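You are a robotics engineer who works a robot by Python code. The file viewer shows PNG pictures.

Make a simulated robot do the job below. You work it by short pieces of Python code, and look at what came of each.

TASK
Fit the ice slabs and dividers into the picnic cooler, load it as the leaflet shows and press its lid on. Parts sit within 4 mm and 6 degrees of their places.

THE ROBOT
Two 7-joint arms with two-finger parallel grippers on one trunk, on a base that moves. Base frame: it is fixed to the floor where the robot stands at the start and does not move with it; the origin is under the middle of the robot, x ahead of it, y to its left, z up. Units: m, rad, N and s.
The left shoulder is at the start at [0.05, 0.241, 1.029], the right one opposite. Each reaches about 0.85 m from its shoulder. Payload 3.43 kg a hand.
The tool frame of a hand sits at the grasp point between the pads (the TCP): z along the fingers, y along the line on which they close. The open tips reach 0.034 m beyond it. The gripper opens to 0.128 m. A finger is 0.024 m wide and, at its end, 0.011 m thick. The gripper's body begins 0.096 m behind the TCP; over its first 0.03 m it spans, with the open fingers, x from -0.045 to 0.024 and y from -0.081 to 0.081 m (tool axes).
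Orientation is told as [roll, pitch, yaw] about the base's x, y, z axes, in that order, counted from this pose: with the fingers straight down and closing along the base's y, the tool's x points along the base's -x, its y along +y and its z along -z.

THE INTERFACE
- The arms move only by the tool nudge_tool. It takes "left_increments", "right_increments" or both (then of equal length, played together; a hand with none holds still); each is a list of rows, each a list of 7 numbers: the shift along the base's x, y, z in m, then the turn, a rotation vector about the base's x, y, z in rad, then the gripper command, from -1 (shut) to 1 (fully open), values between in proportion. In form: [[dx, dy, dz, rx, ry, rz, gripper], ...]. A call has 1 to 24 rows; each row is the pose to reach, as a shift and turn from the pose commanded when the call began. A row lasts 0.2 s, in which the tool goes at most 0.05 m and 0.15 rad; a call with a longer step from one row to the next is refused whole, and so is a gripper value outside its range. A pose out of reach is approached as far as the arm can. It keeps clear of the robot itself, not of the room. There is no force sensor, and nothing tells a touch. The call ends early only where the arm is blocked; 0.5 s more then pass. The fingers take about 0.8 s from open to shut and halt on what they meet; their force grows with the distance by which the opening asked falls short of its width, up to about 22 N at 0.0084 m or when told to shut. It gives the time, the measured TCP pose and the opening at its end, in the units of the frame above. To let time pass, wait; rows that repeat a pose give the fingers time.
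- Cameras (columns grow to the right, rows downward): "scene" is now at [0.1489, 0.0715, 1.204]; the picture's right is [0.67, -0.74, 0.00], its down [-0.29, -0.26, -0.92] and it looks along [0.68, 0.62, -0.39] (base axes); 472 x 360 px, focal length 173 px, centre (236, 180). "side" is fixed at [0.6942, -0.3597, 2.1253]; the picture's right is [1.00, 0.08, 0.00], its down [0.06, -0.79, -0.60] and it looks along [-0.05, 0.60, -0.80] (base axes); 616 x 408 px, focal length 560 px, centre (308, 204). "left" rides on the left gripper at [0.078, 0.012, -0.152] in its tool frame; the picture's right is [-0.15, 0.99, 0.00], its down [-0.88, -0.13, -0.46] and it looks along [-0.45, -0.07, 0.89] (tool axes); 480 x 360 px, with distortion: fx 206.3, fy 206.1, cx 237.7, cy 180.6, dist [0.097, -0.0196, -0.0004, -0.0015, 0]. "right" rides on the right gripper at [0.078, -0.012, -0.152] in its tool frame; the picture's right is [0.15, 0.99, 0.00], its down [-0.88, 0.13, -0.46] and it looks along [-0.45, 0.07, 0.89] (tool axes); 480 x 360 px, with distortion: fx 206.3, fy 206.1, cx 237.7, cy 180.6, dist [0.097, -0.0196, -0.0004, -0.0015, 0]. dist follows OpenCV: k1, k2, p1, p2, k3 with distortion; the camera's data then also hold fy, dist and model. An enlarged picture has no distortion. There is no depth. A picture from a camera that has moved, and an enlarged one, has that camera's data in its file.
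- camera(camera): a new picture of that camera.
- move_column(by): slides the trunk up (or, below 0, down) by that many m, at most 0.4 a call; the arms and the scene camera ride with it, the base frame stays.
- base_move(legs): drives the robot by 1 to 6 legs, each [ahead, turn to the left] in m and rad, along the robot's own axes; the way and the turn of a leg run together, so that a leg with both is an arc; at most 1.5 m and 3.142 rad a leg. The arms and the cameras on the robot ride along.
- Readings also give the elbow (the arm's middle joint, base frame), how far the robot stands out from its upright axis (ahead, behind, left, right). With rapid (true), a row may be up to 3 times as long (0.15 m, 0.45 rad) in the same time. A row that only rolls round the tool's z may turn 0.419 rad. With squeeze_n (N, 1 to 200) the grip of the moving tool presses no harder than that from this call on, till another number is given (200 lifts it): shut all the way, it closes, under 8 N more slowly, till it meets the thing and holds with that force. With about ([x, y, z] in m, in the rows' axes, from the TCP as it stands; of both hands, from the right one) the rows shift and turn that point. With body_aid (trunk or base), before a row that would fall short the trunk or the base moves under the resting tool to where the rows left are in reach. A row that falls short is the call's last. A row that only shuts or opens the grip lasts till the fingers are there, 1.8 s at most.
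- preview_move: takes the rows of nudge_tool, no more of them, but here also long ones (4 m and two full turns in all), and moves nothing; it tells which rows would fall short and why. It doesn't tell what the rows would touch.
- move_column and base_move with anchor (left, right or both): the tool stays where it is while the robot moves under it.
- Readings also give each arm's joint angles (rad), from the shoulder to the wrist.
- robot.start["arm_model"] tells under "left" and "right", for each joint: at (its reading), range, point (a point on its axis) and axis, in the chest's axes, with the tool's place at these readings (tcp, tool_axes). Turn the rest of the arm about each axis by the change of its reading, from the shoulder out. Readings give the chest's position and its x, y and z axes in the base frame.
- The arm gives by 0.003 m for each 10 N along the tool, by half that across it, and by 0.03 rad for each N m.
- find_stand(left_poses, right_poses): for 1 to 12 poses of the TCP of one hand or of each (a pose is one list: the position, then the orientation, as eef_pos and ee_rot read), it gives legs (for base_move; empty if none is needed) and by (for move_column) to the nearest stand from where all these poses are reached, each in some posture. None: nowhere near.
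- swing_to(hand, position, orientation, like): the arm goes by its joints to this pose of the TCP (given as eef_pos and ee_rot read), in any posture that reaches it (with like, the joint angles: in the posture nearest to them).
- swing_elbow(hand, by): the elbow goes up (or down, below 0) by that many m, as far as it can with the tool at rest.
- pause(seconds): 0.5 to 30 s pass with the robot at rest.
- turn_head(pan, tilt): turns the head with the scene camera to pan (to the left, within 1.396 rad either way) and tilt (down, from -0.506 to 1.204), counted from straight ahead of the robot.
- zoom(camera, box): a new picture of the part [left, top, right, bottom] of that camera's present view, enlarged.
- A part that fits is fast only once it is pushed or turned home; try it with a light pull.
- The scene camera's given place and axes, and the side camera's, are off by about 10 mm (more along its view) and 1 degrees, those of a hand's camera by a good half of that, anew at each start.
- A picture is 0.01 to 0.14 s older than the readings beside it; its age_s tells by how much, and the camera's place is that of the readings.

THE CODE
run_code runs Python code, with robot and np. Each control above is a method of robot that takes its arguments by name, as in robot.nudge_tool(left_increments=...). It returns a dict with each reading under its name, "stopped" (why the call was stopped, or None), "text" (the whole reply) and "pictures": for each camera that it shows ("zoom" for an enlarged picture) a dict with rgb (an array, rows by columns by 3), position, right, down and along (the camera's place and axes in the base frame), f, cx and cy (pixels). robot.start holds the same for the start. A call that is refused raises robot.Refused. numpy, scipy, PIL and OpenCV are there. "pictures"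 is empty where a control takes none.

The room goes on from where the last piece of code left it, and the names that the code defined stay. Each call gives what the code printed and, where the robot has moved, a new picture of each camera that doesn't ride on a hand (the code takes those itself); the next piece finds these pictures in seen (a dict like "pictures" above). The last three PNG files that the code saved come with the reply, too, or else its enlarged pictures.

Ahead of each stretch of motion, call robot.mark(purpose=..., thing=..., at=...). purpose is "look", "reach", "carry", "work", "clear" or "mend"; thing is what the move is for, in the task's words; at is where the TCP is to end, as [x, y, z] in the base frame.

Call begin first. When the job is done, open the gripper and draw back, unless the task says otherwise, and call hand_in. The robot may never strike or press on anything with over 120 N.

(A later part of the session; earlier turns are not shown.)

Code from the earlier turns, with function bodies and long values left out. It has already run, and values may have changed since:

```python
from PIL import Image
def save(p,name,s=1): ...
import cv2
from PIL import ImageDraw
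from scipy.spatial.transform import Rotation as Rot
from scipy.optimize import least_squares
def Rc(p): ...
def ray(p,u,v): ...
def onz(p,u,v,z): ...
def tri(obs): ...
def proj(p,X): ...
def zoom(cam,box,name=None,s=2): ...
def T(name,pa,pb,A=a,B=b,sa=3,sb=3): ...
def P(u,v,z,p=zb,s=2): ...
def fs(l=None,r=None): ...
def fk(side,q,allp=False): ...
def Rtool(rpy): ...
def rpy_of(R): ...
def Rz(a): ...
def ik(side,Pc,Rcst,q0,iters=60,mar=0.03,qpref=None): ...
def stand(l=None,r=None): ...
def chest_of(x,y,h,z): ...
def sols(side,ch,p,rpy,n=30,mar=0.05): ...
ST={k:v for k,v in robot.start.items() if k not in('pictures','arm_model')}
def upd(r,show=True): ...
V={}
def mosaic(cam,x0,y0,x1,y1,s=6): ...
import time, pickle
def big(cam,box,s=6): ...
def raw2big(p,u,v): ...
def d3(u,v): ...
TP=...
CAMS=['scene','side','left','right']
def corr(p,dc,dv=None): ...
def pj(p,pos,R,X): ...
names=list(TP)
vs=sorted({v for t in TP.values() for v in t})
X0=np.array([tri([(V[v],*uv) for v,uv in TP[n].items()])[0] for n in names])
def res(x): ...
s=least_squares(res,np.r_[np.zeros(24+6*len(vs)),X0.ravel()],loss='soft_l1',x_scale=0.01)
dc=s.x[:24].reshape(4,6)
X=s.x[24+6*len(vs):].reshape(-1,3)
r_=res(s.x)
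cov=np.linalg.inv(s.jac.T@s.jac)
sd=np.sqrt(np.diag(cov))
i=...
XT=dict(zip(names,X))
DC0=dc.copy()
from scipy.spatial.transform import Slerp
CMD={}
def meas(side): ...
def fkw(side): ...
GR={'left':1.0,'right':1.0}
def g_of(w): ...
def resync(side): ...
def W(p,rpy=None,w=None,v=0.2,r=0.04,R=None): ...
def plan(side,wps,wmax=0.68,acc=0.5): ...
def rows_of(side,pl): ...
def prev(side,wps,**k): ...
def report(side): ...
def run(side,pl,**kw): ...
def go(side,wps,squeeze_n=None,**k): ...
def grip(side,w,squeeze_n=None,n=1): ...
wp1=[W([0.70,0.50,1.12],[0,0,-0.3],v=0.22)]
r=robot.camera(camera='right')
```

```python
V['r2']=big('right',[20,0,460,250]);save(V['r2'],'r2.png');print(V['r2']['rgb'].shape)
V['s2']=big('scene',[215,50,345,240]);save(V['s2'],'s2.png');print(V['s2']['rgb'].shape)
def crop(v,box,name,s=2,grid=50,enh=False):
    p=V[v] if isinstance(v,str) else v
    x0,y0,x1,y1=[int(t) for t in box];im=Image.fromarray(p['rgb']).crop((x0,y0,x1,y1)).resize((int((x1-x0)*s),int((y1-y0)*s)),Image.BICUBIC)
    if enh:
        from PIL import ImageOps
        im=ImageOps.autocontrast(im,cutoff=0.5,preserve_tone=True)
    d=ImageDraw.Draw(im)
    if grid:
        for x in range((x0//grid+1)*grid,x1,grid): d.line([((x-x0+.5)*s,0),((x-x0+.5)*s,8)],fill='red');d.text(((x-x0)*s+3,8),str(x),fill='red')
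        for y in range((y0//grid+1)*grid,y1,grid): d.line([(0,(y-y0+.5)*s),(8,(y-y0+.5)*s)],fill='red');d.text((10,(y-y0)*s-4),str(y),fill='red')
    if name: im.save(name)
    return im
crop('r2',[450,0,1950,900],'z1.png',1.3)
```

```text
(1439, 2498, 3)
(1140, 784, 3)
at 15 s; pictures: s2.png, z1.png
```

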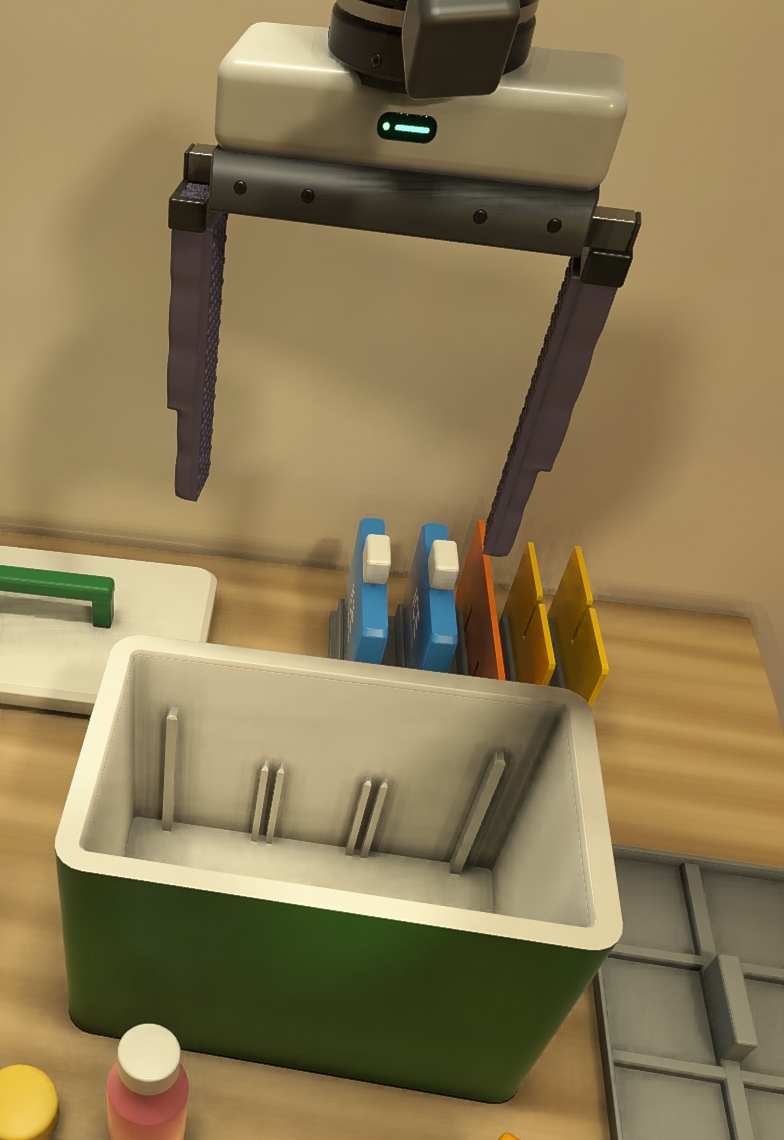

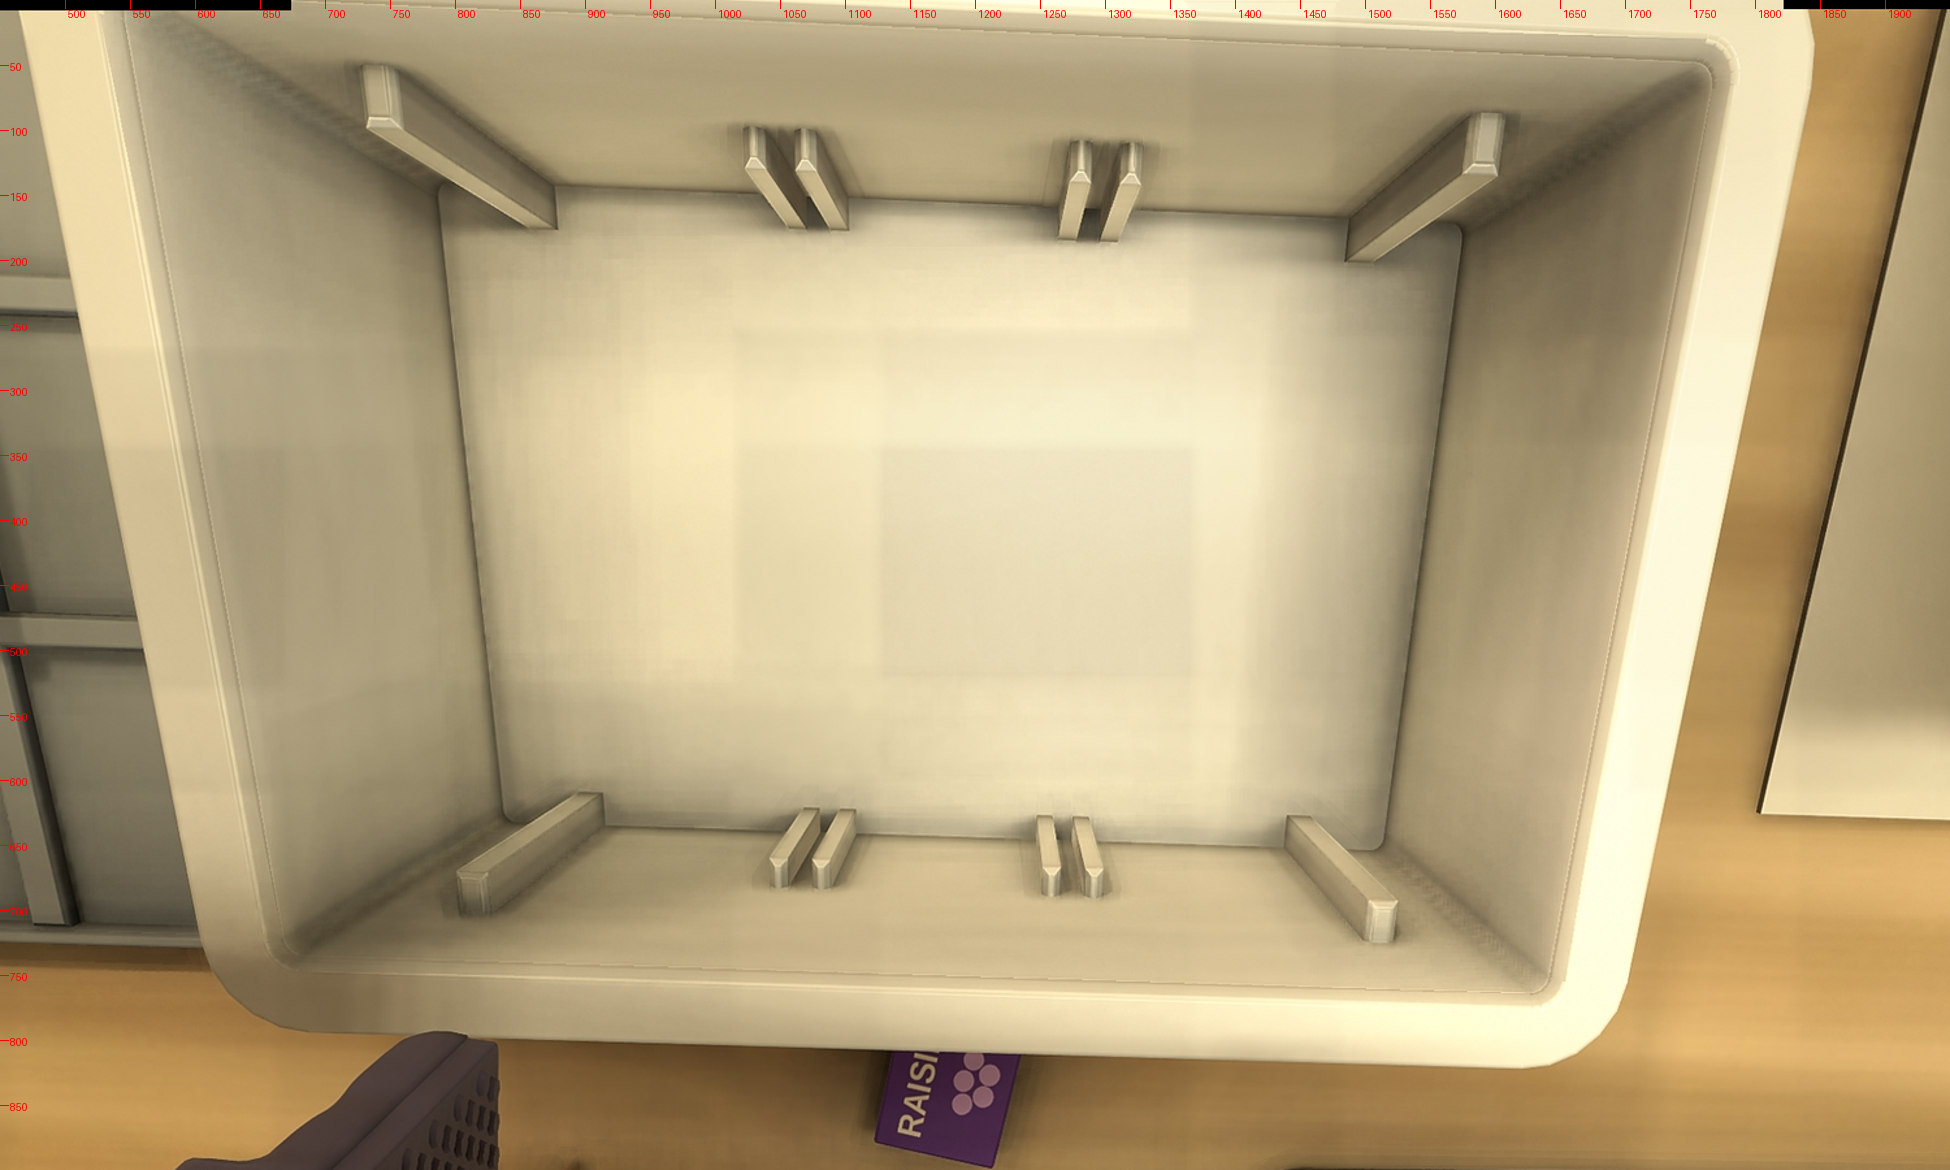

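```python
for k in('s0_a','d_b','d_c','l0','r0','d_w'): V[k]['st']={a_:b_ for a_,b_ in robot.start.items() if a_!='pictures'}
for k in('r0','r1','r2','l0','l1'):
    p=V[k];s=p['cam'];Rt=Rtool(p['st'][s+'_ee_rot']);t=np.array(p['st'][s+'_eef_pos'])
    print(k,Rt.T@(p['position']-t),Rot.from_matrix(Rt.T@Rc(p)).as_rotvec())
crop('r2',[350,760,1350,1400],'z1.png',1.8)
crop('r2',[1350,760,2350,1439],'z2.png',1.8)
```

```text
r0 [ 0.0779 -0.0119 -0.1514] [-0.3926 -0.3346  1.3961]
r1 [ 0.0788 -0.0127 -0.1515] [-0.392  -0.3399  1.3929]
r2 [ 0.075  -0.0129 -0.1511] [-0.3875 -0.3362  1.3953]
l0 [ 0.0768  0.0107 -0.1517] [-0.3474 -0.4038  1.6809]
l1 [ 0.0762  0.0107 -0.1534] [-0.3487 -0.4068  1.6811]
at 15 s; pictures: z1.png, z2.png
```

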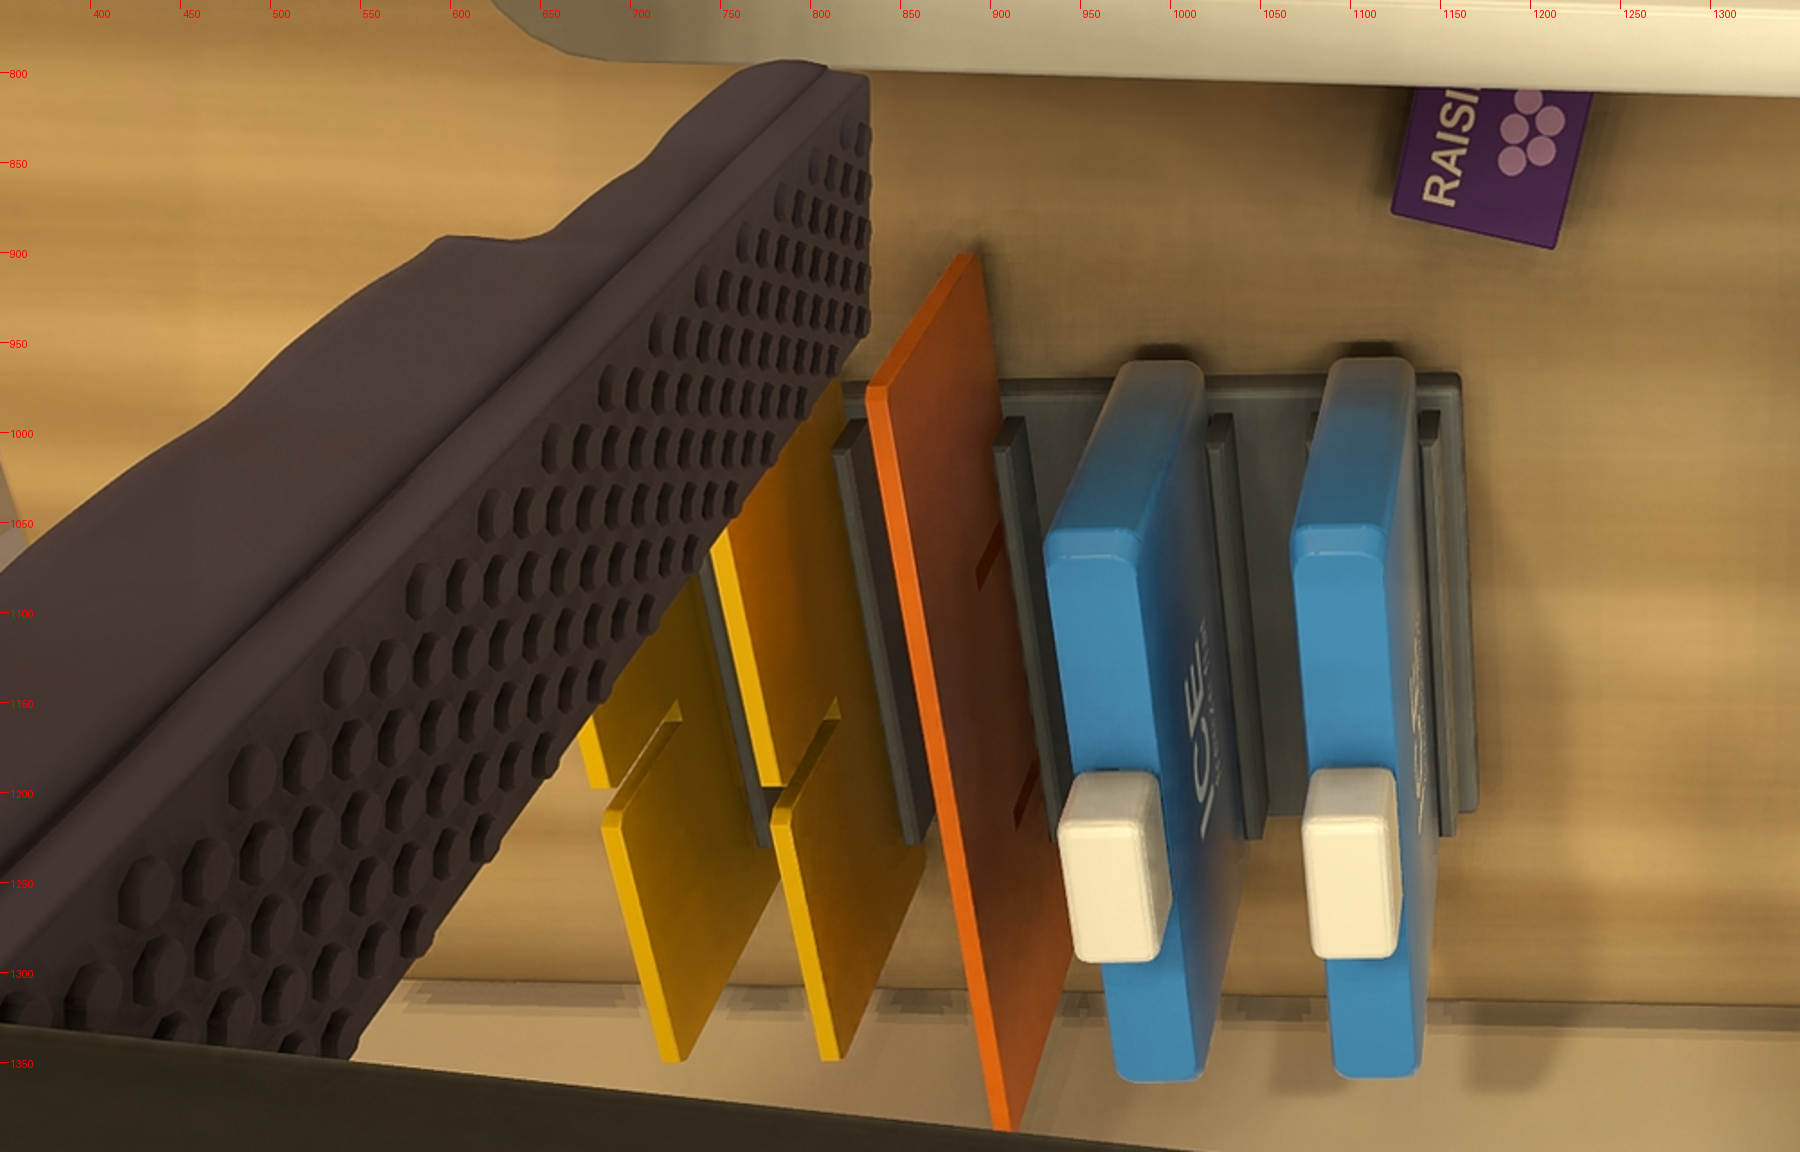

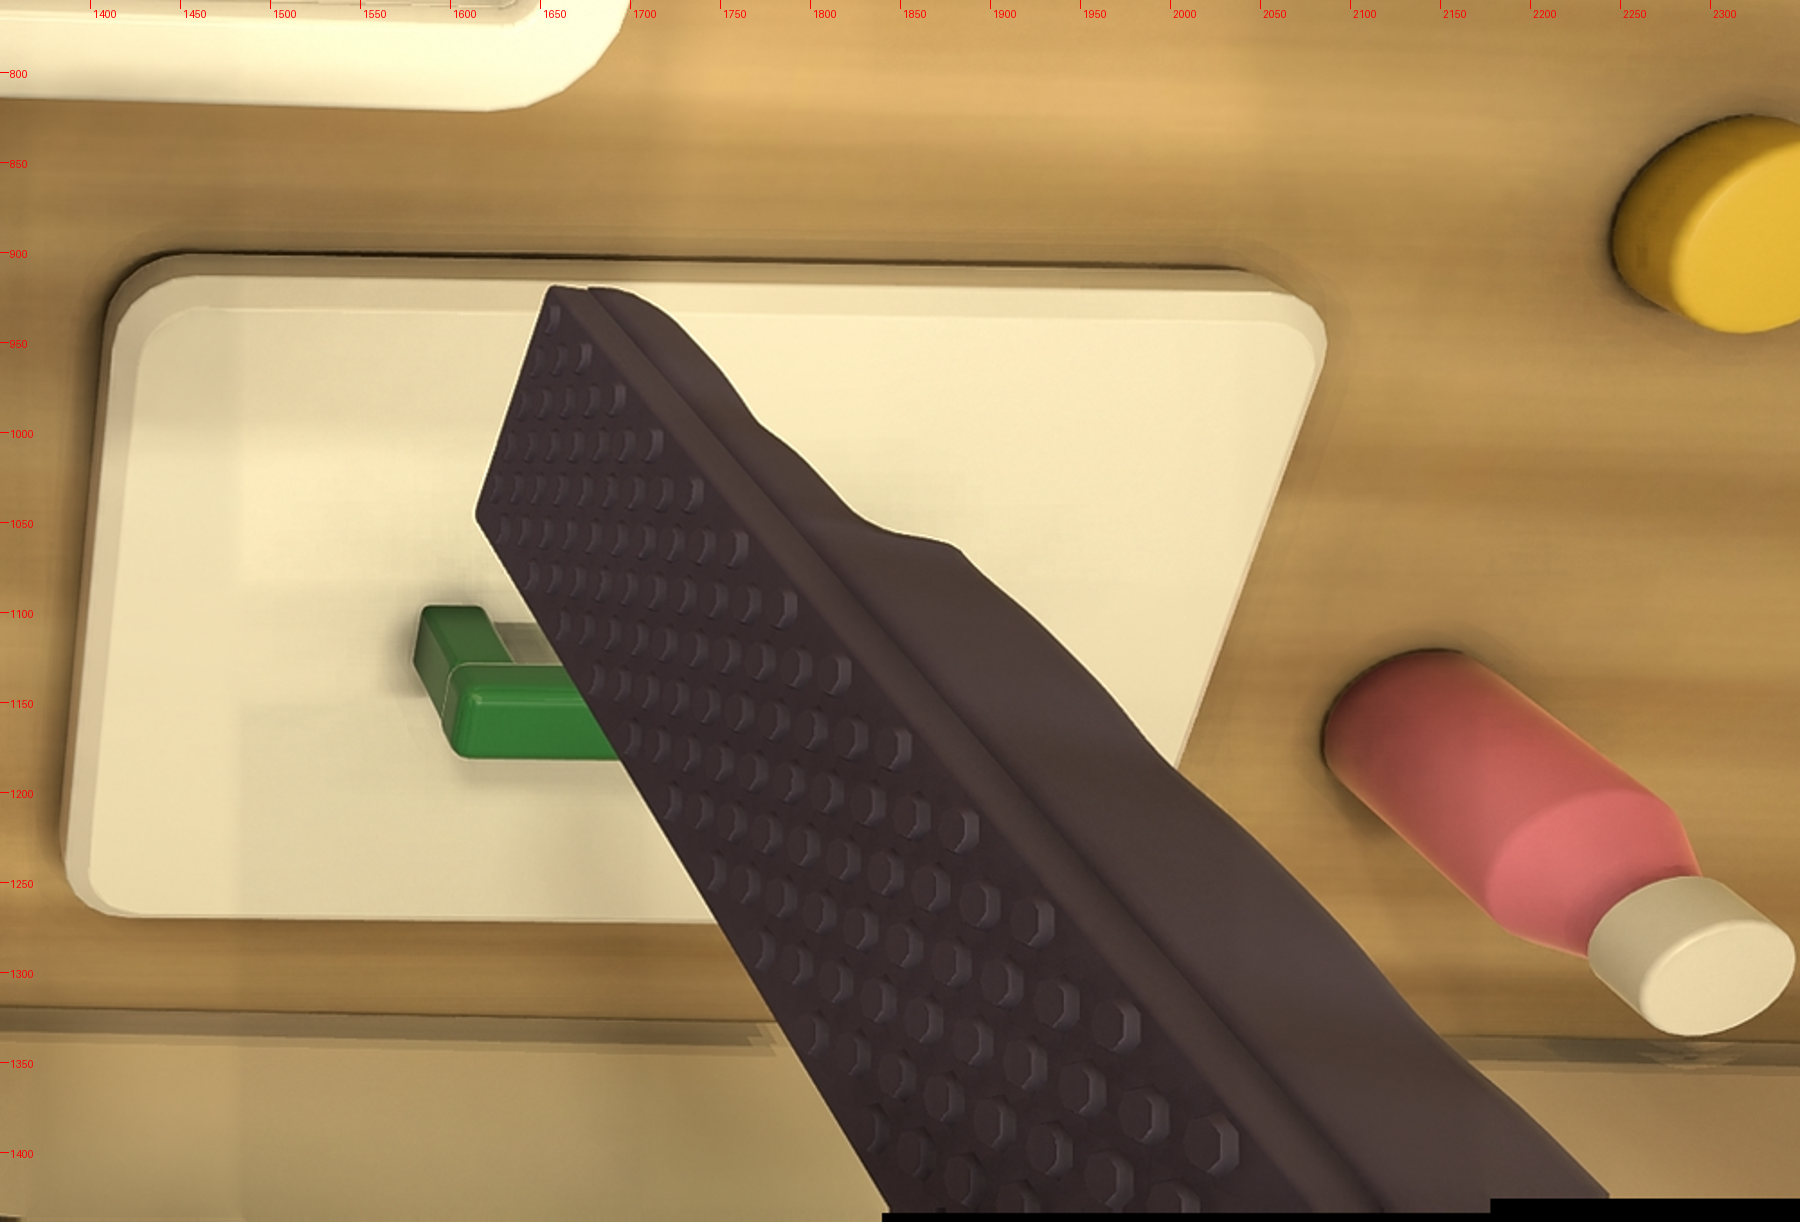

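```python
PAR={};PRI={}
def par(n,v,s=None,m=None):
    PAR[n]=float(v)
    if s is not None: PRI[n]=(float(v if m is None else m),s)
MNT={'right':(np.array([0.078,-0.012,-0.152]),Rot.from_rotvec([-0.3907,-0.3369,1.3948]).as_matrix()),'left':(np.array([0.078,0.012,-0.152]),Rot.from_rotvec([-0.348,-0.4053,1.681]).as_matrix())}
for i,cm in enumerate(CAMS):
    for k in range(6): par(f'c_{cm}{k}',DC0[i,k],([.012,.018] if i<2 else [.006,.01])[k//3],0)
def addview(v):
    cm=V[v]['cam']
    if cm=='side': return
    for k in range(6): par(f'v_{v}_{k}',0,([.0015,.0025] if cm=='scene' else [.0008,.0015])[k//3])
def rv(x): return cv2.Rodrigues(np.array(x,float))[0]
def toolpose(P,v,side=None):
    p=V[v];s=side or p['cam']
    if '_tp'+s not in p: p['_tp'+s]=(np.array(p['st'][s+'_eef_pos'],float),Rtool(p['st'][s+'_ee_rot']))
    t,R=p['_tp'+s]
    if s!=p['cam']: return t,R
    d=[P[f'v_{v}_{k}'] for k in range(6)];return t+d[:3],rv(d[3:])@R
def mount(P,s):
    d=np.array([P[f'c_{s}{k}'] for k in range(6)]);t,R=MNT[s];return t+R@d[:3],R@rv(d[3:])
def campose(P,v):
    p=V[v];cm=p['cam']
    if cm in MNT:
        t,R=toolpose(P,v);mt,mR=mount(P,cm);return t+R@mt,R@mR
    if '_R' not in p: p['_R']=Rc(p)
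    d=np.array([P[f'c_{cm}{k}'] for k in range(6)]);R=p['_R'];pos=p['position']+R@d[:3];R=R@rv(d[3:])
    if cm=='scene': e=[P[f'v_{v}_{k}'] for k in range(6)];pos=pos+e[:3];R=rv(e[3:])@R
    return pos,R
def cal(v,P=None):
    P=P or PAR;pos,R=campose(P,v);p=V[v];return dict(position=pos,right=R[:,0],down=R[:,1],along=R[:,2],f=p['f'],cx=p['cx'],cy=p['cy'])
# observations: dict(view, fn(P)->Nx3 (points) or Nx2x3 (edges), uv, sig, keys, frame)
OBS={}
class Rec(dict):
    def __init__(s,d): s.d=d;s.used=set()
    def __getitem__(s,k): s.used.add(k);return s.d[k]
    def __bool__(s): return True
def resid(o,P):
    pos,R=campose(P,o['v']);X=np.asarray(o['fn'](P),float)
    if o.get('tool'):
        t,Rt=toolpose(P,o['v'],None if o['tool'] is True else o['tool']);X=X@Rt.T+t
    p=V[o['v']]
    if o['kind']=='pt': return ((pj(p,pos,R,X)-o['uv'])/o['sig']).ravel()
    X=X[o['idx']];ab=pj(p,pos,R,X.reshape(-1,3)).reshape(-1,2,2);d=ab[:,1]-ab[:,0];n=np.stack([-d[:,1],d[:,0]],1)/np.linalg.norm(d,axis=1)[:,None]
    return (np.einsum('nij,nj->ni',o['uv']-ab[:,:1],n)/o['sig']).ravel()
def addpts(name,v,fn,uv,sig=1.5,tool=False): OBS[name]=dict(kind='pt',v=v,fn=fn,uv=np.array(uv,float).reshape(-1,2),sig=sig,tool=tool)
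COV={}
def solve(free=None,only=None,iters=8,show=True):
    obs=[o for n,o in OBS.items() if only is None or only(n)];deps=[]
    for o in obs: r=Rec(PAR);resid(o,r);deps.append(r.used)
    keys=sorted(k for k in set().union(*deps) if free is None or free(k));ix={k:i for i,k in enumerate(keys)}
    obs,deps=zip(*[(o,[k for k in d if k in ix]) for o,d in zip(obs,deps) if any(k in ix for k in d)])
    for it in range(iters):
        Hs=np.zeros((len(keys),)*2);g=np.zeros(len(keys))
        for o,d in zip(obs,deps):
            r0=resid(o,PAR);J=np.zeros((len(r0),len(d)))
            for j,k in enumerate(d): x=PAR[k];PAR[k]=x+1e-6;J[:,j]=(resid(o,PAR)-r0)/1e-6;PAR[k]=x
            w=1/(1+(r0/2)**2) if it>1 else 1/np.sqrt(1+(r0/4)**2);ii=[ix[k] for k in d];Hs[np.ix_(ii,ii)]+=J.T@(J*w[:,None]);g[ii]+=J.T@(w*r0)
        for k,i in ix.items():
            m,s=PRI.get(k,(PAR[k],0.3));Hs[i,i]+=1/s**2;g[i]+=(PAR[k]-m)/s**2
        dx=-np.linalg.solve(Hs,g)
        for k,i in ix.items(): PAR[k]+=dx[i]
        if it>2 and np.abs(dx).max()<2e-5: break
    sd=np.sqrt(np.diag(np.linalg.inv(Hs)));COV.update(dict(zip(keys,sd)))
    if show:
        for n,o in OBS.items():
            if any(o is x for x in obs):
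                r=resid(o,PAR)
                if np.sqrt(np.mean(r*r))>1.5 or show==2: print('  obs',n,'rms',np.sqrt(np.mean(r*r)).round(2),'max',np.abs(r).max().round(1),'n',len(r))
def showp(*pre):
    for p_ in pre: print(', '.join(f'{k}={PAR[k]*1e3:.1f}±{COV.get(k,0)*1e3:.1f}' for k in PAR if k.startswith(p_)))
for v in('s0_a','l0','r0','s1','r1','l1','r2','s2'): addview(v)
TP['J2d'].pop('d1');TP.pop('lidh');TP.pop('rib')
def c18(u,v,x0=350,y0=760,s=1.8): return (x0+(u+.5)/s-.5,y0+(v+.5)/s-.5)
TP['I1']['r2']=c18(1352,887);TP['I2']['r2']=c18(1109,891);TP['B3']['r2']=c18(1716,978,1350);TP['Y2f']['r2']=c18(676,1059)
for n,t in TP.items():
    for k in range(3): par(f'p_{n}_{k}',XT[n][k])
    for v,uv in t.items(): addpts(f'{n}@{v}',v,(lambda P,n=n:[[P[f'p_{n}_{k}'] for k in range(3)]]),uv,1.5 if v in('s1','d1','r1','l1','r2') else 0.9)
# fingers
par('f_y',0.0005,0.0004);par('f_x',0,0.0004);par('f_w',0.0115,0.001);par('f_z',0.034,0.0004)
def ftips(P,w): return [[P['f_x']+sx*P['f_w'],sy*(w/2+P['f_y']),P['f_z']] for sy in(-1,1) for sx in(1,-1)]
addpts('tips@r2','r2',lambda P:ftips(P,0.128),[c18(869,75),c18(870,335),c18(550,285,1350),c18(474,516,1350)],1.5,True)
# cooler
for k,v in dict(x=.70,y=.449,a=-0.02,z=.802,H=.158,ax=.077,ay=.122,bx=.065,by=.11,zf=.008,yt=.087,wt=.0025,dt=.008,ht=.11,yc=.029,g=.0025,ws=.004,ds=.006,hs=.06).items(): par('K_'+k,v)
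def KW(P,X):
    X=np.array(X,float);c,s=np.cos(P['K_a']),np.sin(P['K_a']);o=np.empty_like(X)
    o[...,0]=P['K_x']+c*X[...,0]-s*X[...,1];o[...,1]=P['K_y']+s*X[...,0]+c*X[...,1];o[...,2]=P['K_z']+X[...,2];return o
def ribs(P,sx):
    # 12 upright front edges of one wall, from -y to +y: bottom and top
    t=[(-P['K_yt']-P['K_wt'],1),(-P['K_yt']+P['K_wt'],1)]+[(-P['K_yc']+d,0) for d in(-P['K_g']-P['K_ws'],-P['K_g'],P['K_g'],P['K_g']+P['K_ws'])]
    t=t+[(-y,k) for y,k in t[::-1]]
    return KW(P,[[[sx*(P['K_bx']-(P['K_dt'] if k else P['K_ds'])),y,z] for z in(P['K_zf'],P['K_ht'] if k else P['K_hs'])] for y,k in t])
nb=[(530,228),(557,229),(789,228),(807,229),(830,229),(848,230),(1058,239),(1076,240),(1100,241),(1118,242),(1346,261),(1373,261)]
nt=[(368,127),(402,128),(746,167),(766,168),(797,169),(817,169),(1070,181),(1091,181),(1120,183),(1141,183),(1464,174),(1497,175)]
fb=[(579,792),(602,793),(804,808),(819,808),(841,809),(856,809),(1037,815),(1053,816),(1072,817),(1088,817),(1286,815),(1310,816)]
ft=[(459,873),(488,874),(770,858),(788,858),(813,860),(831,860),(1042,867),(1060,868),(1085,869),(1103,869),(1367,900),(1397,901)]
cv_=lambda L:np.array([c18(u,v,450,0,1.3) for u,v in L])
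addpts('ribsN@r2','r2',lambda P:ribs(P,-1).reshape(-1,3),np.stack([cv_(nb),cv_(nt)],1),1.2)
addpts('ribsF@r2','r2',lambda P:ribs(P,1).reshape(-1,3),np.stack([cv_(fb),cv_(ft)],1),1.2)
def mids(P,sx):
    r=ribs(P,sx);return (r[0::2]+r[1::2])/2
addpts('ribsF@s2','s2',lambda P:mids(P,1).reshape(-1,3),[(455,873),(500,760),(365,856),(385,786),(350,854),(368,784),(269,842),(281,770),(255,840),(264,768),(167,829),(173,714)],1.5)
addpts('ribsF@r1','r1',lambda P:mids(P,1)[1:].reshape(-1,3),[(166,314),(90,344),(186,329),(110,358),(270,394),(206,429),(287,407),(224,441),(379,471),(298,537)],2.5)
def addlines(name,v,fn,uv,sig=1.5,tool=False,idx=None):
    uv=np.array(uv,float).reshape(-1,2,2);OBS[name]=dict(kind='ln',v=v,fn=fn,uv=uv,sig=sig,tool=tool,idx=np.arange(len(uv)) if idx is None else np.array(idx))
def rect(hx,hy,z,r=0.0): # edges: near(-x), far(+x), right(-y), left(+y)
    return [[[-hx,-hy+r,z],[-hx,hy-r,z]],[[hx,-hy+r,z],[hx,hy-r,z]],[[-hx+r,-hy,z],[hx-r,-hy,z]],[[-hx+r,hy,z],[hx-r,hy,z]]]
def Kedges(P): return KW(P,rect(P['K_ax'],P['K_ay'],P['K_H'],.018)+rect(P['K_bx'],P['K_by'],P['K_zf'],.005)+rect(P['K_ax'],P['K_ay'],0.0,.018))
addlines('K@r2','r2',Kedges,cv_([(520,1040),(1500,1067),(30,60),(200,930),(1805,120),(1630,970),(600,187),(1320,215),(620,827),(1270,845),(441,240),(500,790),(1458,260),(1387,820)]),1.5,idx=[1,2,3,4,5,6,7])
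addlines('K@s2','s2',Kedges,[(90,869),(580,949),(145,636),(560,688),(593,715),(622,925),(110,655),(58,838),(180,824),(440,861),(190,1051),(490,1101)],1.5,idx=[0,1,2,3,5,8])
addlines('K@d1','d1',Kedges,[(443,670),(380,1085),(806,700),(776,1130),(415,1125),(735,1159),(480,639),(780,668),(490,848),(730,873),(410,1306),(710,1340)],1.5,idx=[0,1,2,3,7,10])
t0=time.time();solve();print(time.time()-t0);showp('K_','f_','c_right','c_scene','c_side','v_r','p_I','p_Y')
```

```text
obs B2@r1 rms 1.67 max 2.2 n 2
  obs R1a@r1 rms 2.07 max 2.8 n 2
  obs R1b@r1 rms 2.49 max 3.5 n 2
1.3495845794677734
K_x=700.8±0.9, K_y=450.3±0.7, K_a=-33.6±1.7, K_z=799.1±1.9, K_H=156.7±1.2, K_ax=80.2±0.3, K_ay=125.3±0.4, K_bx=67.0±0.3, K_by=111.9±0.4, K_zf=15.4±1.1, K_yt=89.4±0.3, K_wt=2.8±0.1, K_dt=7.9±0.2, K_ht=117.2±1.1, K_yc=29.4±0.1, K_g=2.7±0.1, K_ws=3.8±0.1, K_ds=6.0±0.2, K_hs=83.8±1.1
f_y=0.7±0.4, f_x=0.0±0.4, f_w=11.8±0.2, f_z=34.0±0.4
c_right0=-3.2±0.3, c_right1=1.3±0.5, c_right2=3.9±1.2, c_right3=5.8±1.5, c_right4=10.0±1.4, c_right5=-0.1±1.3
c_scene0=-8.3±1.5, c_scene1=11.8±1.8, c_scene2=19.5±1.7, c_scene3=-11.0±2.5, c_scene4=-0.0±2.3, c_scene5=-0.6±2.1
c_side0=5.4±3.8, c_side1=-3.7±3.3, c_side2=0.1±3.0, c_side3=1.6±2.1, c_side4=-4.7±2.5, c_side5=-9.7±1.8
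v_r0_0=-0.4±0.7, v_r0_1=0.5±0.7, v_r0_2=-0.1±0.7, v_r0_3=0.5±1.3, v_r0_4=0.5±1.4, v_r0_5=0.4±1.3, v_r1_0=0.2±0.7, v_r1_1=0.2±0.7, v_r1_2=-0.2±0.7, v_r1_3=-0.1±1.3, v_r1_4=-0.1±1.3, v_r1_5=0.0±1.2, v_r2_0=0.0±0.7, v_r2_1=-0.8±0.7, v_r2_2=0.5±0.7, v_r2_3=-0.9±1.2, v_r2_4=-0.2±1.3, v_r2_5=1.2±1.2
p_I1_0=945.4±1.3, p_I1_1=422.0±0.9, p_I1_2=909.0±1.7, p_I2_0=946.2±1.3, p_I2_1=377.8±0.9, p_I2_2=908.6±1.7
p_Y2n_0=882.8±1.3, p_Y2n_1=273.4±1.1, p_Y2n_2=877.9±1.8, p_Y2f_0=1013.0±1.4, p_Y2f_1=275.1±1.1, p_Y2f_2=877.1±1.7
at 15 s; pictures: none, as the robot has not moved
```

```python
c2=cal('r2')
def onzv(v,u,w,z): return onz(cal(v),u,w,z)
print('back edge',onzv('r2',*c18(500,983),.798),onzv('r2',*c18(1700,1003),.798))
robot.mark(purpose='reach',thing='ice slab',at=[0.946,0.383,0.931])
wp=[W([0.925,0.392,1.03],[0,0,-1.40],w=0.07,v=0.2),W([0.946,0.383,0.975],[0,0,-1.558],w=0.06,v=0.1)]
prev('right',wp);go('right',wp)
r=robot.camera(camera='right');save(r['pictures']['right'],'l.png',2)
```

```text
back edge [1.0576 0.1953 0.798 ] [1.0667 0.4941 0.798 ]
15 rows: every row is in reach
!! None ["right joints allow a turn about the tool's z of: [4.014, -1.92]"]
right t 19.2 cmd [0.946 0.383 0.975] [ 0.     0.    -1.558] | err mm [ 1.5 -1.5 -0.5] fk [ 0.9 -1.5  0.5] mrad [0.9 4.  1. ] | w 0.0602 
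   q [1.691, 0.693, -1.979, 0.749, -1.258, 1.419, -1.021] elbow [0.6879, 0.237, 1.2484] chest [0.2086, 0.442, 1.2293]
at 19 s; pictures: scene, side, l.png
```

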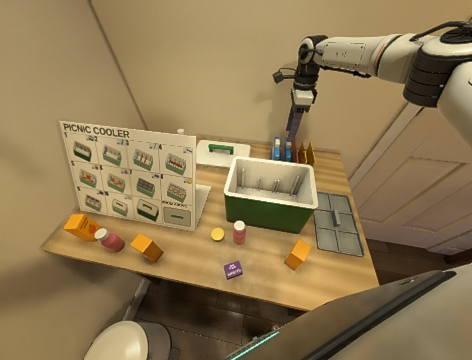

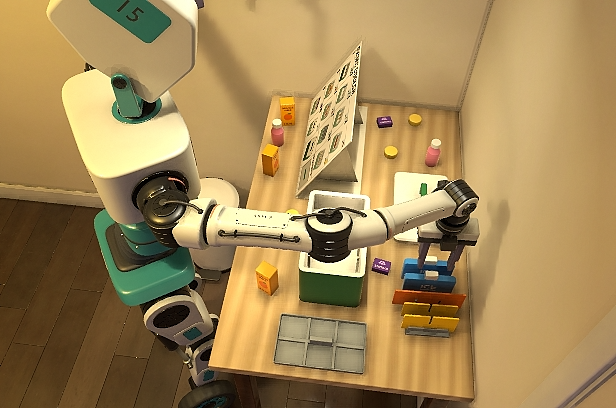

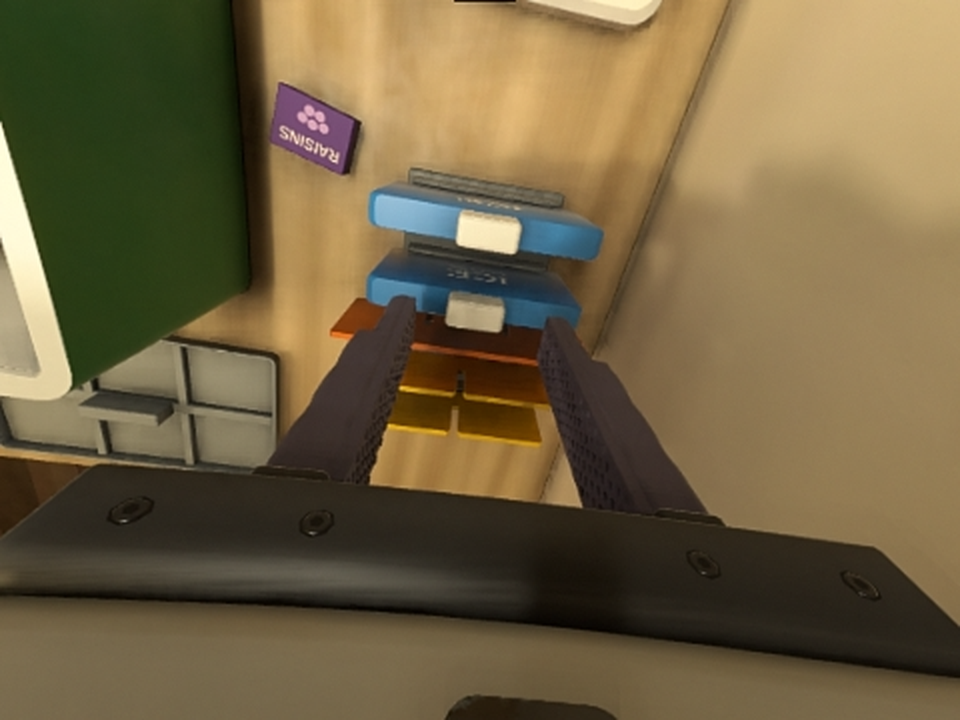

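```python
V['r3']=big('right',[0,0,340,240]);addview('r3');print(V['r3']['rgb'].shape)
V['s3']=big('scene',[262,60,340,180]);addview('s3');V['d3']=big('side',[385,210,487,345])
save(V['r3'],'r3.png');crop('s3',[0,0,472,720],'z1.png',2);crop('d3',[0,0,616,810],'z2.png',2)
```

```text
(1380, 1942, 3)
at 19 s; pictures: r3.png, z1.png, z2.png
```

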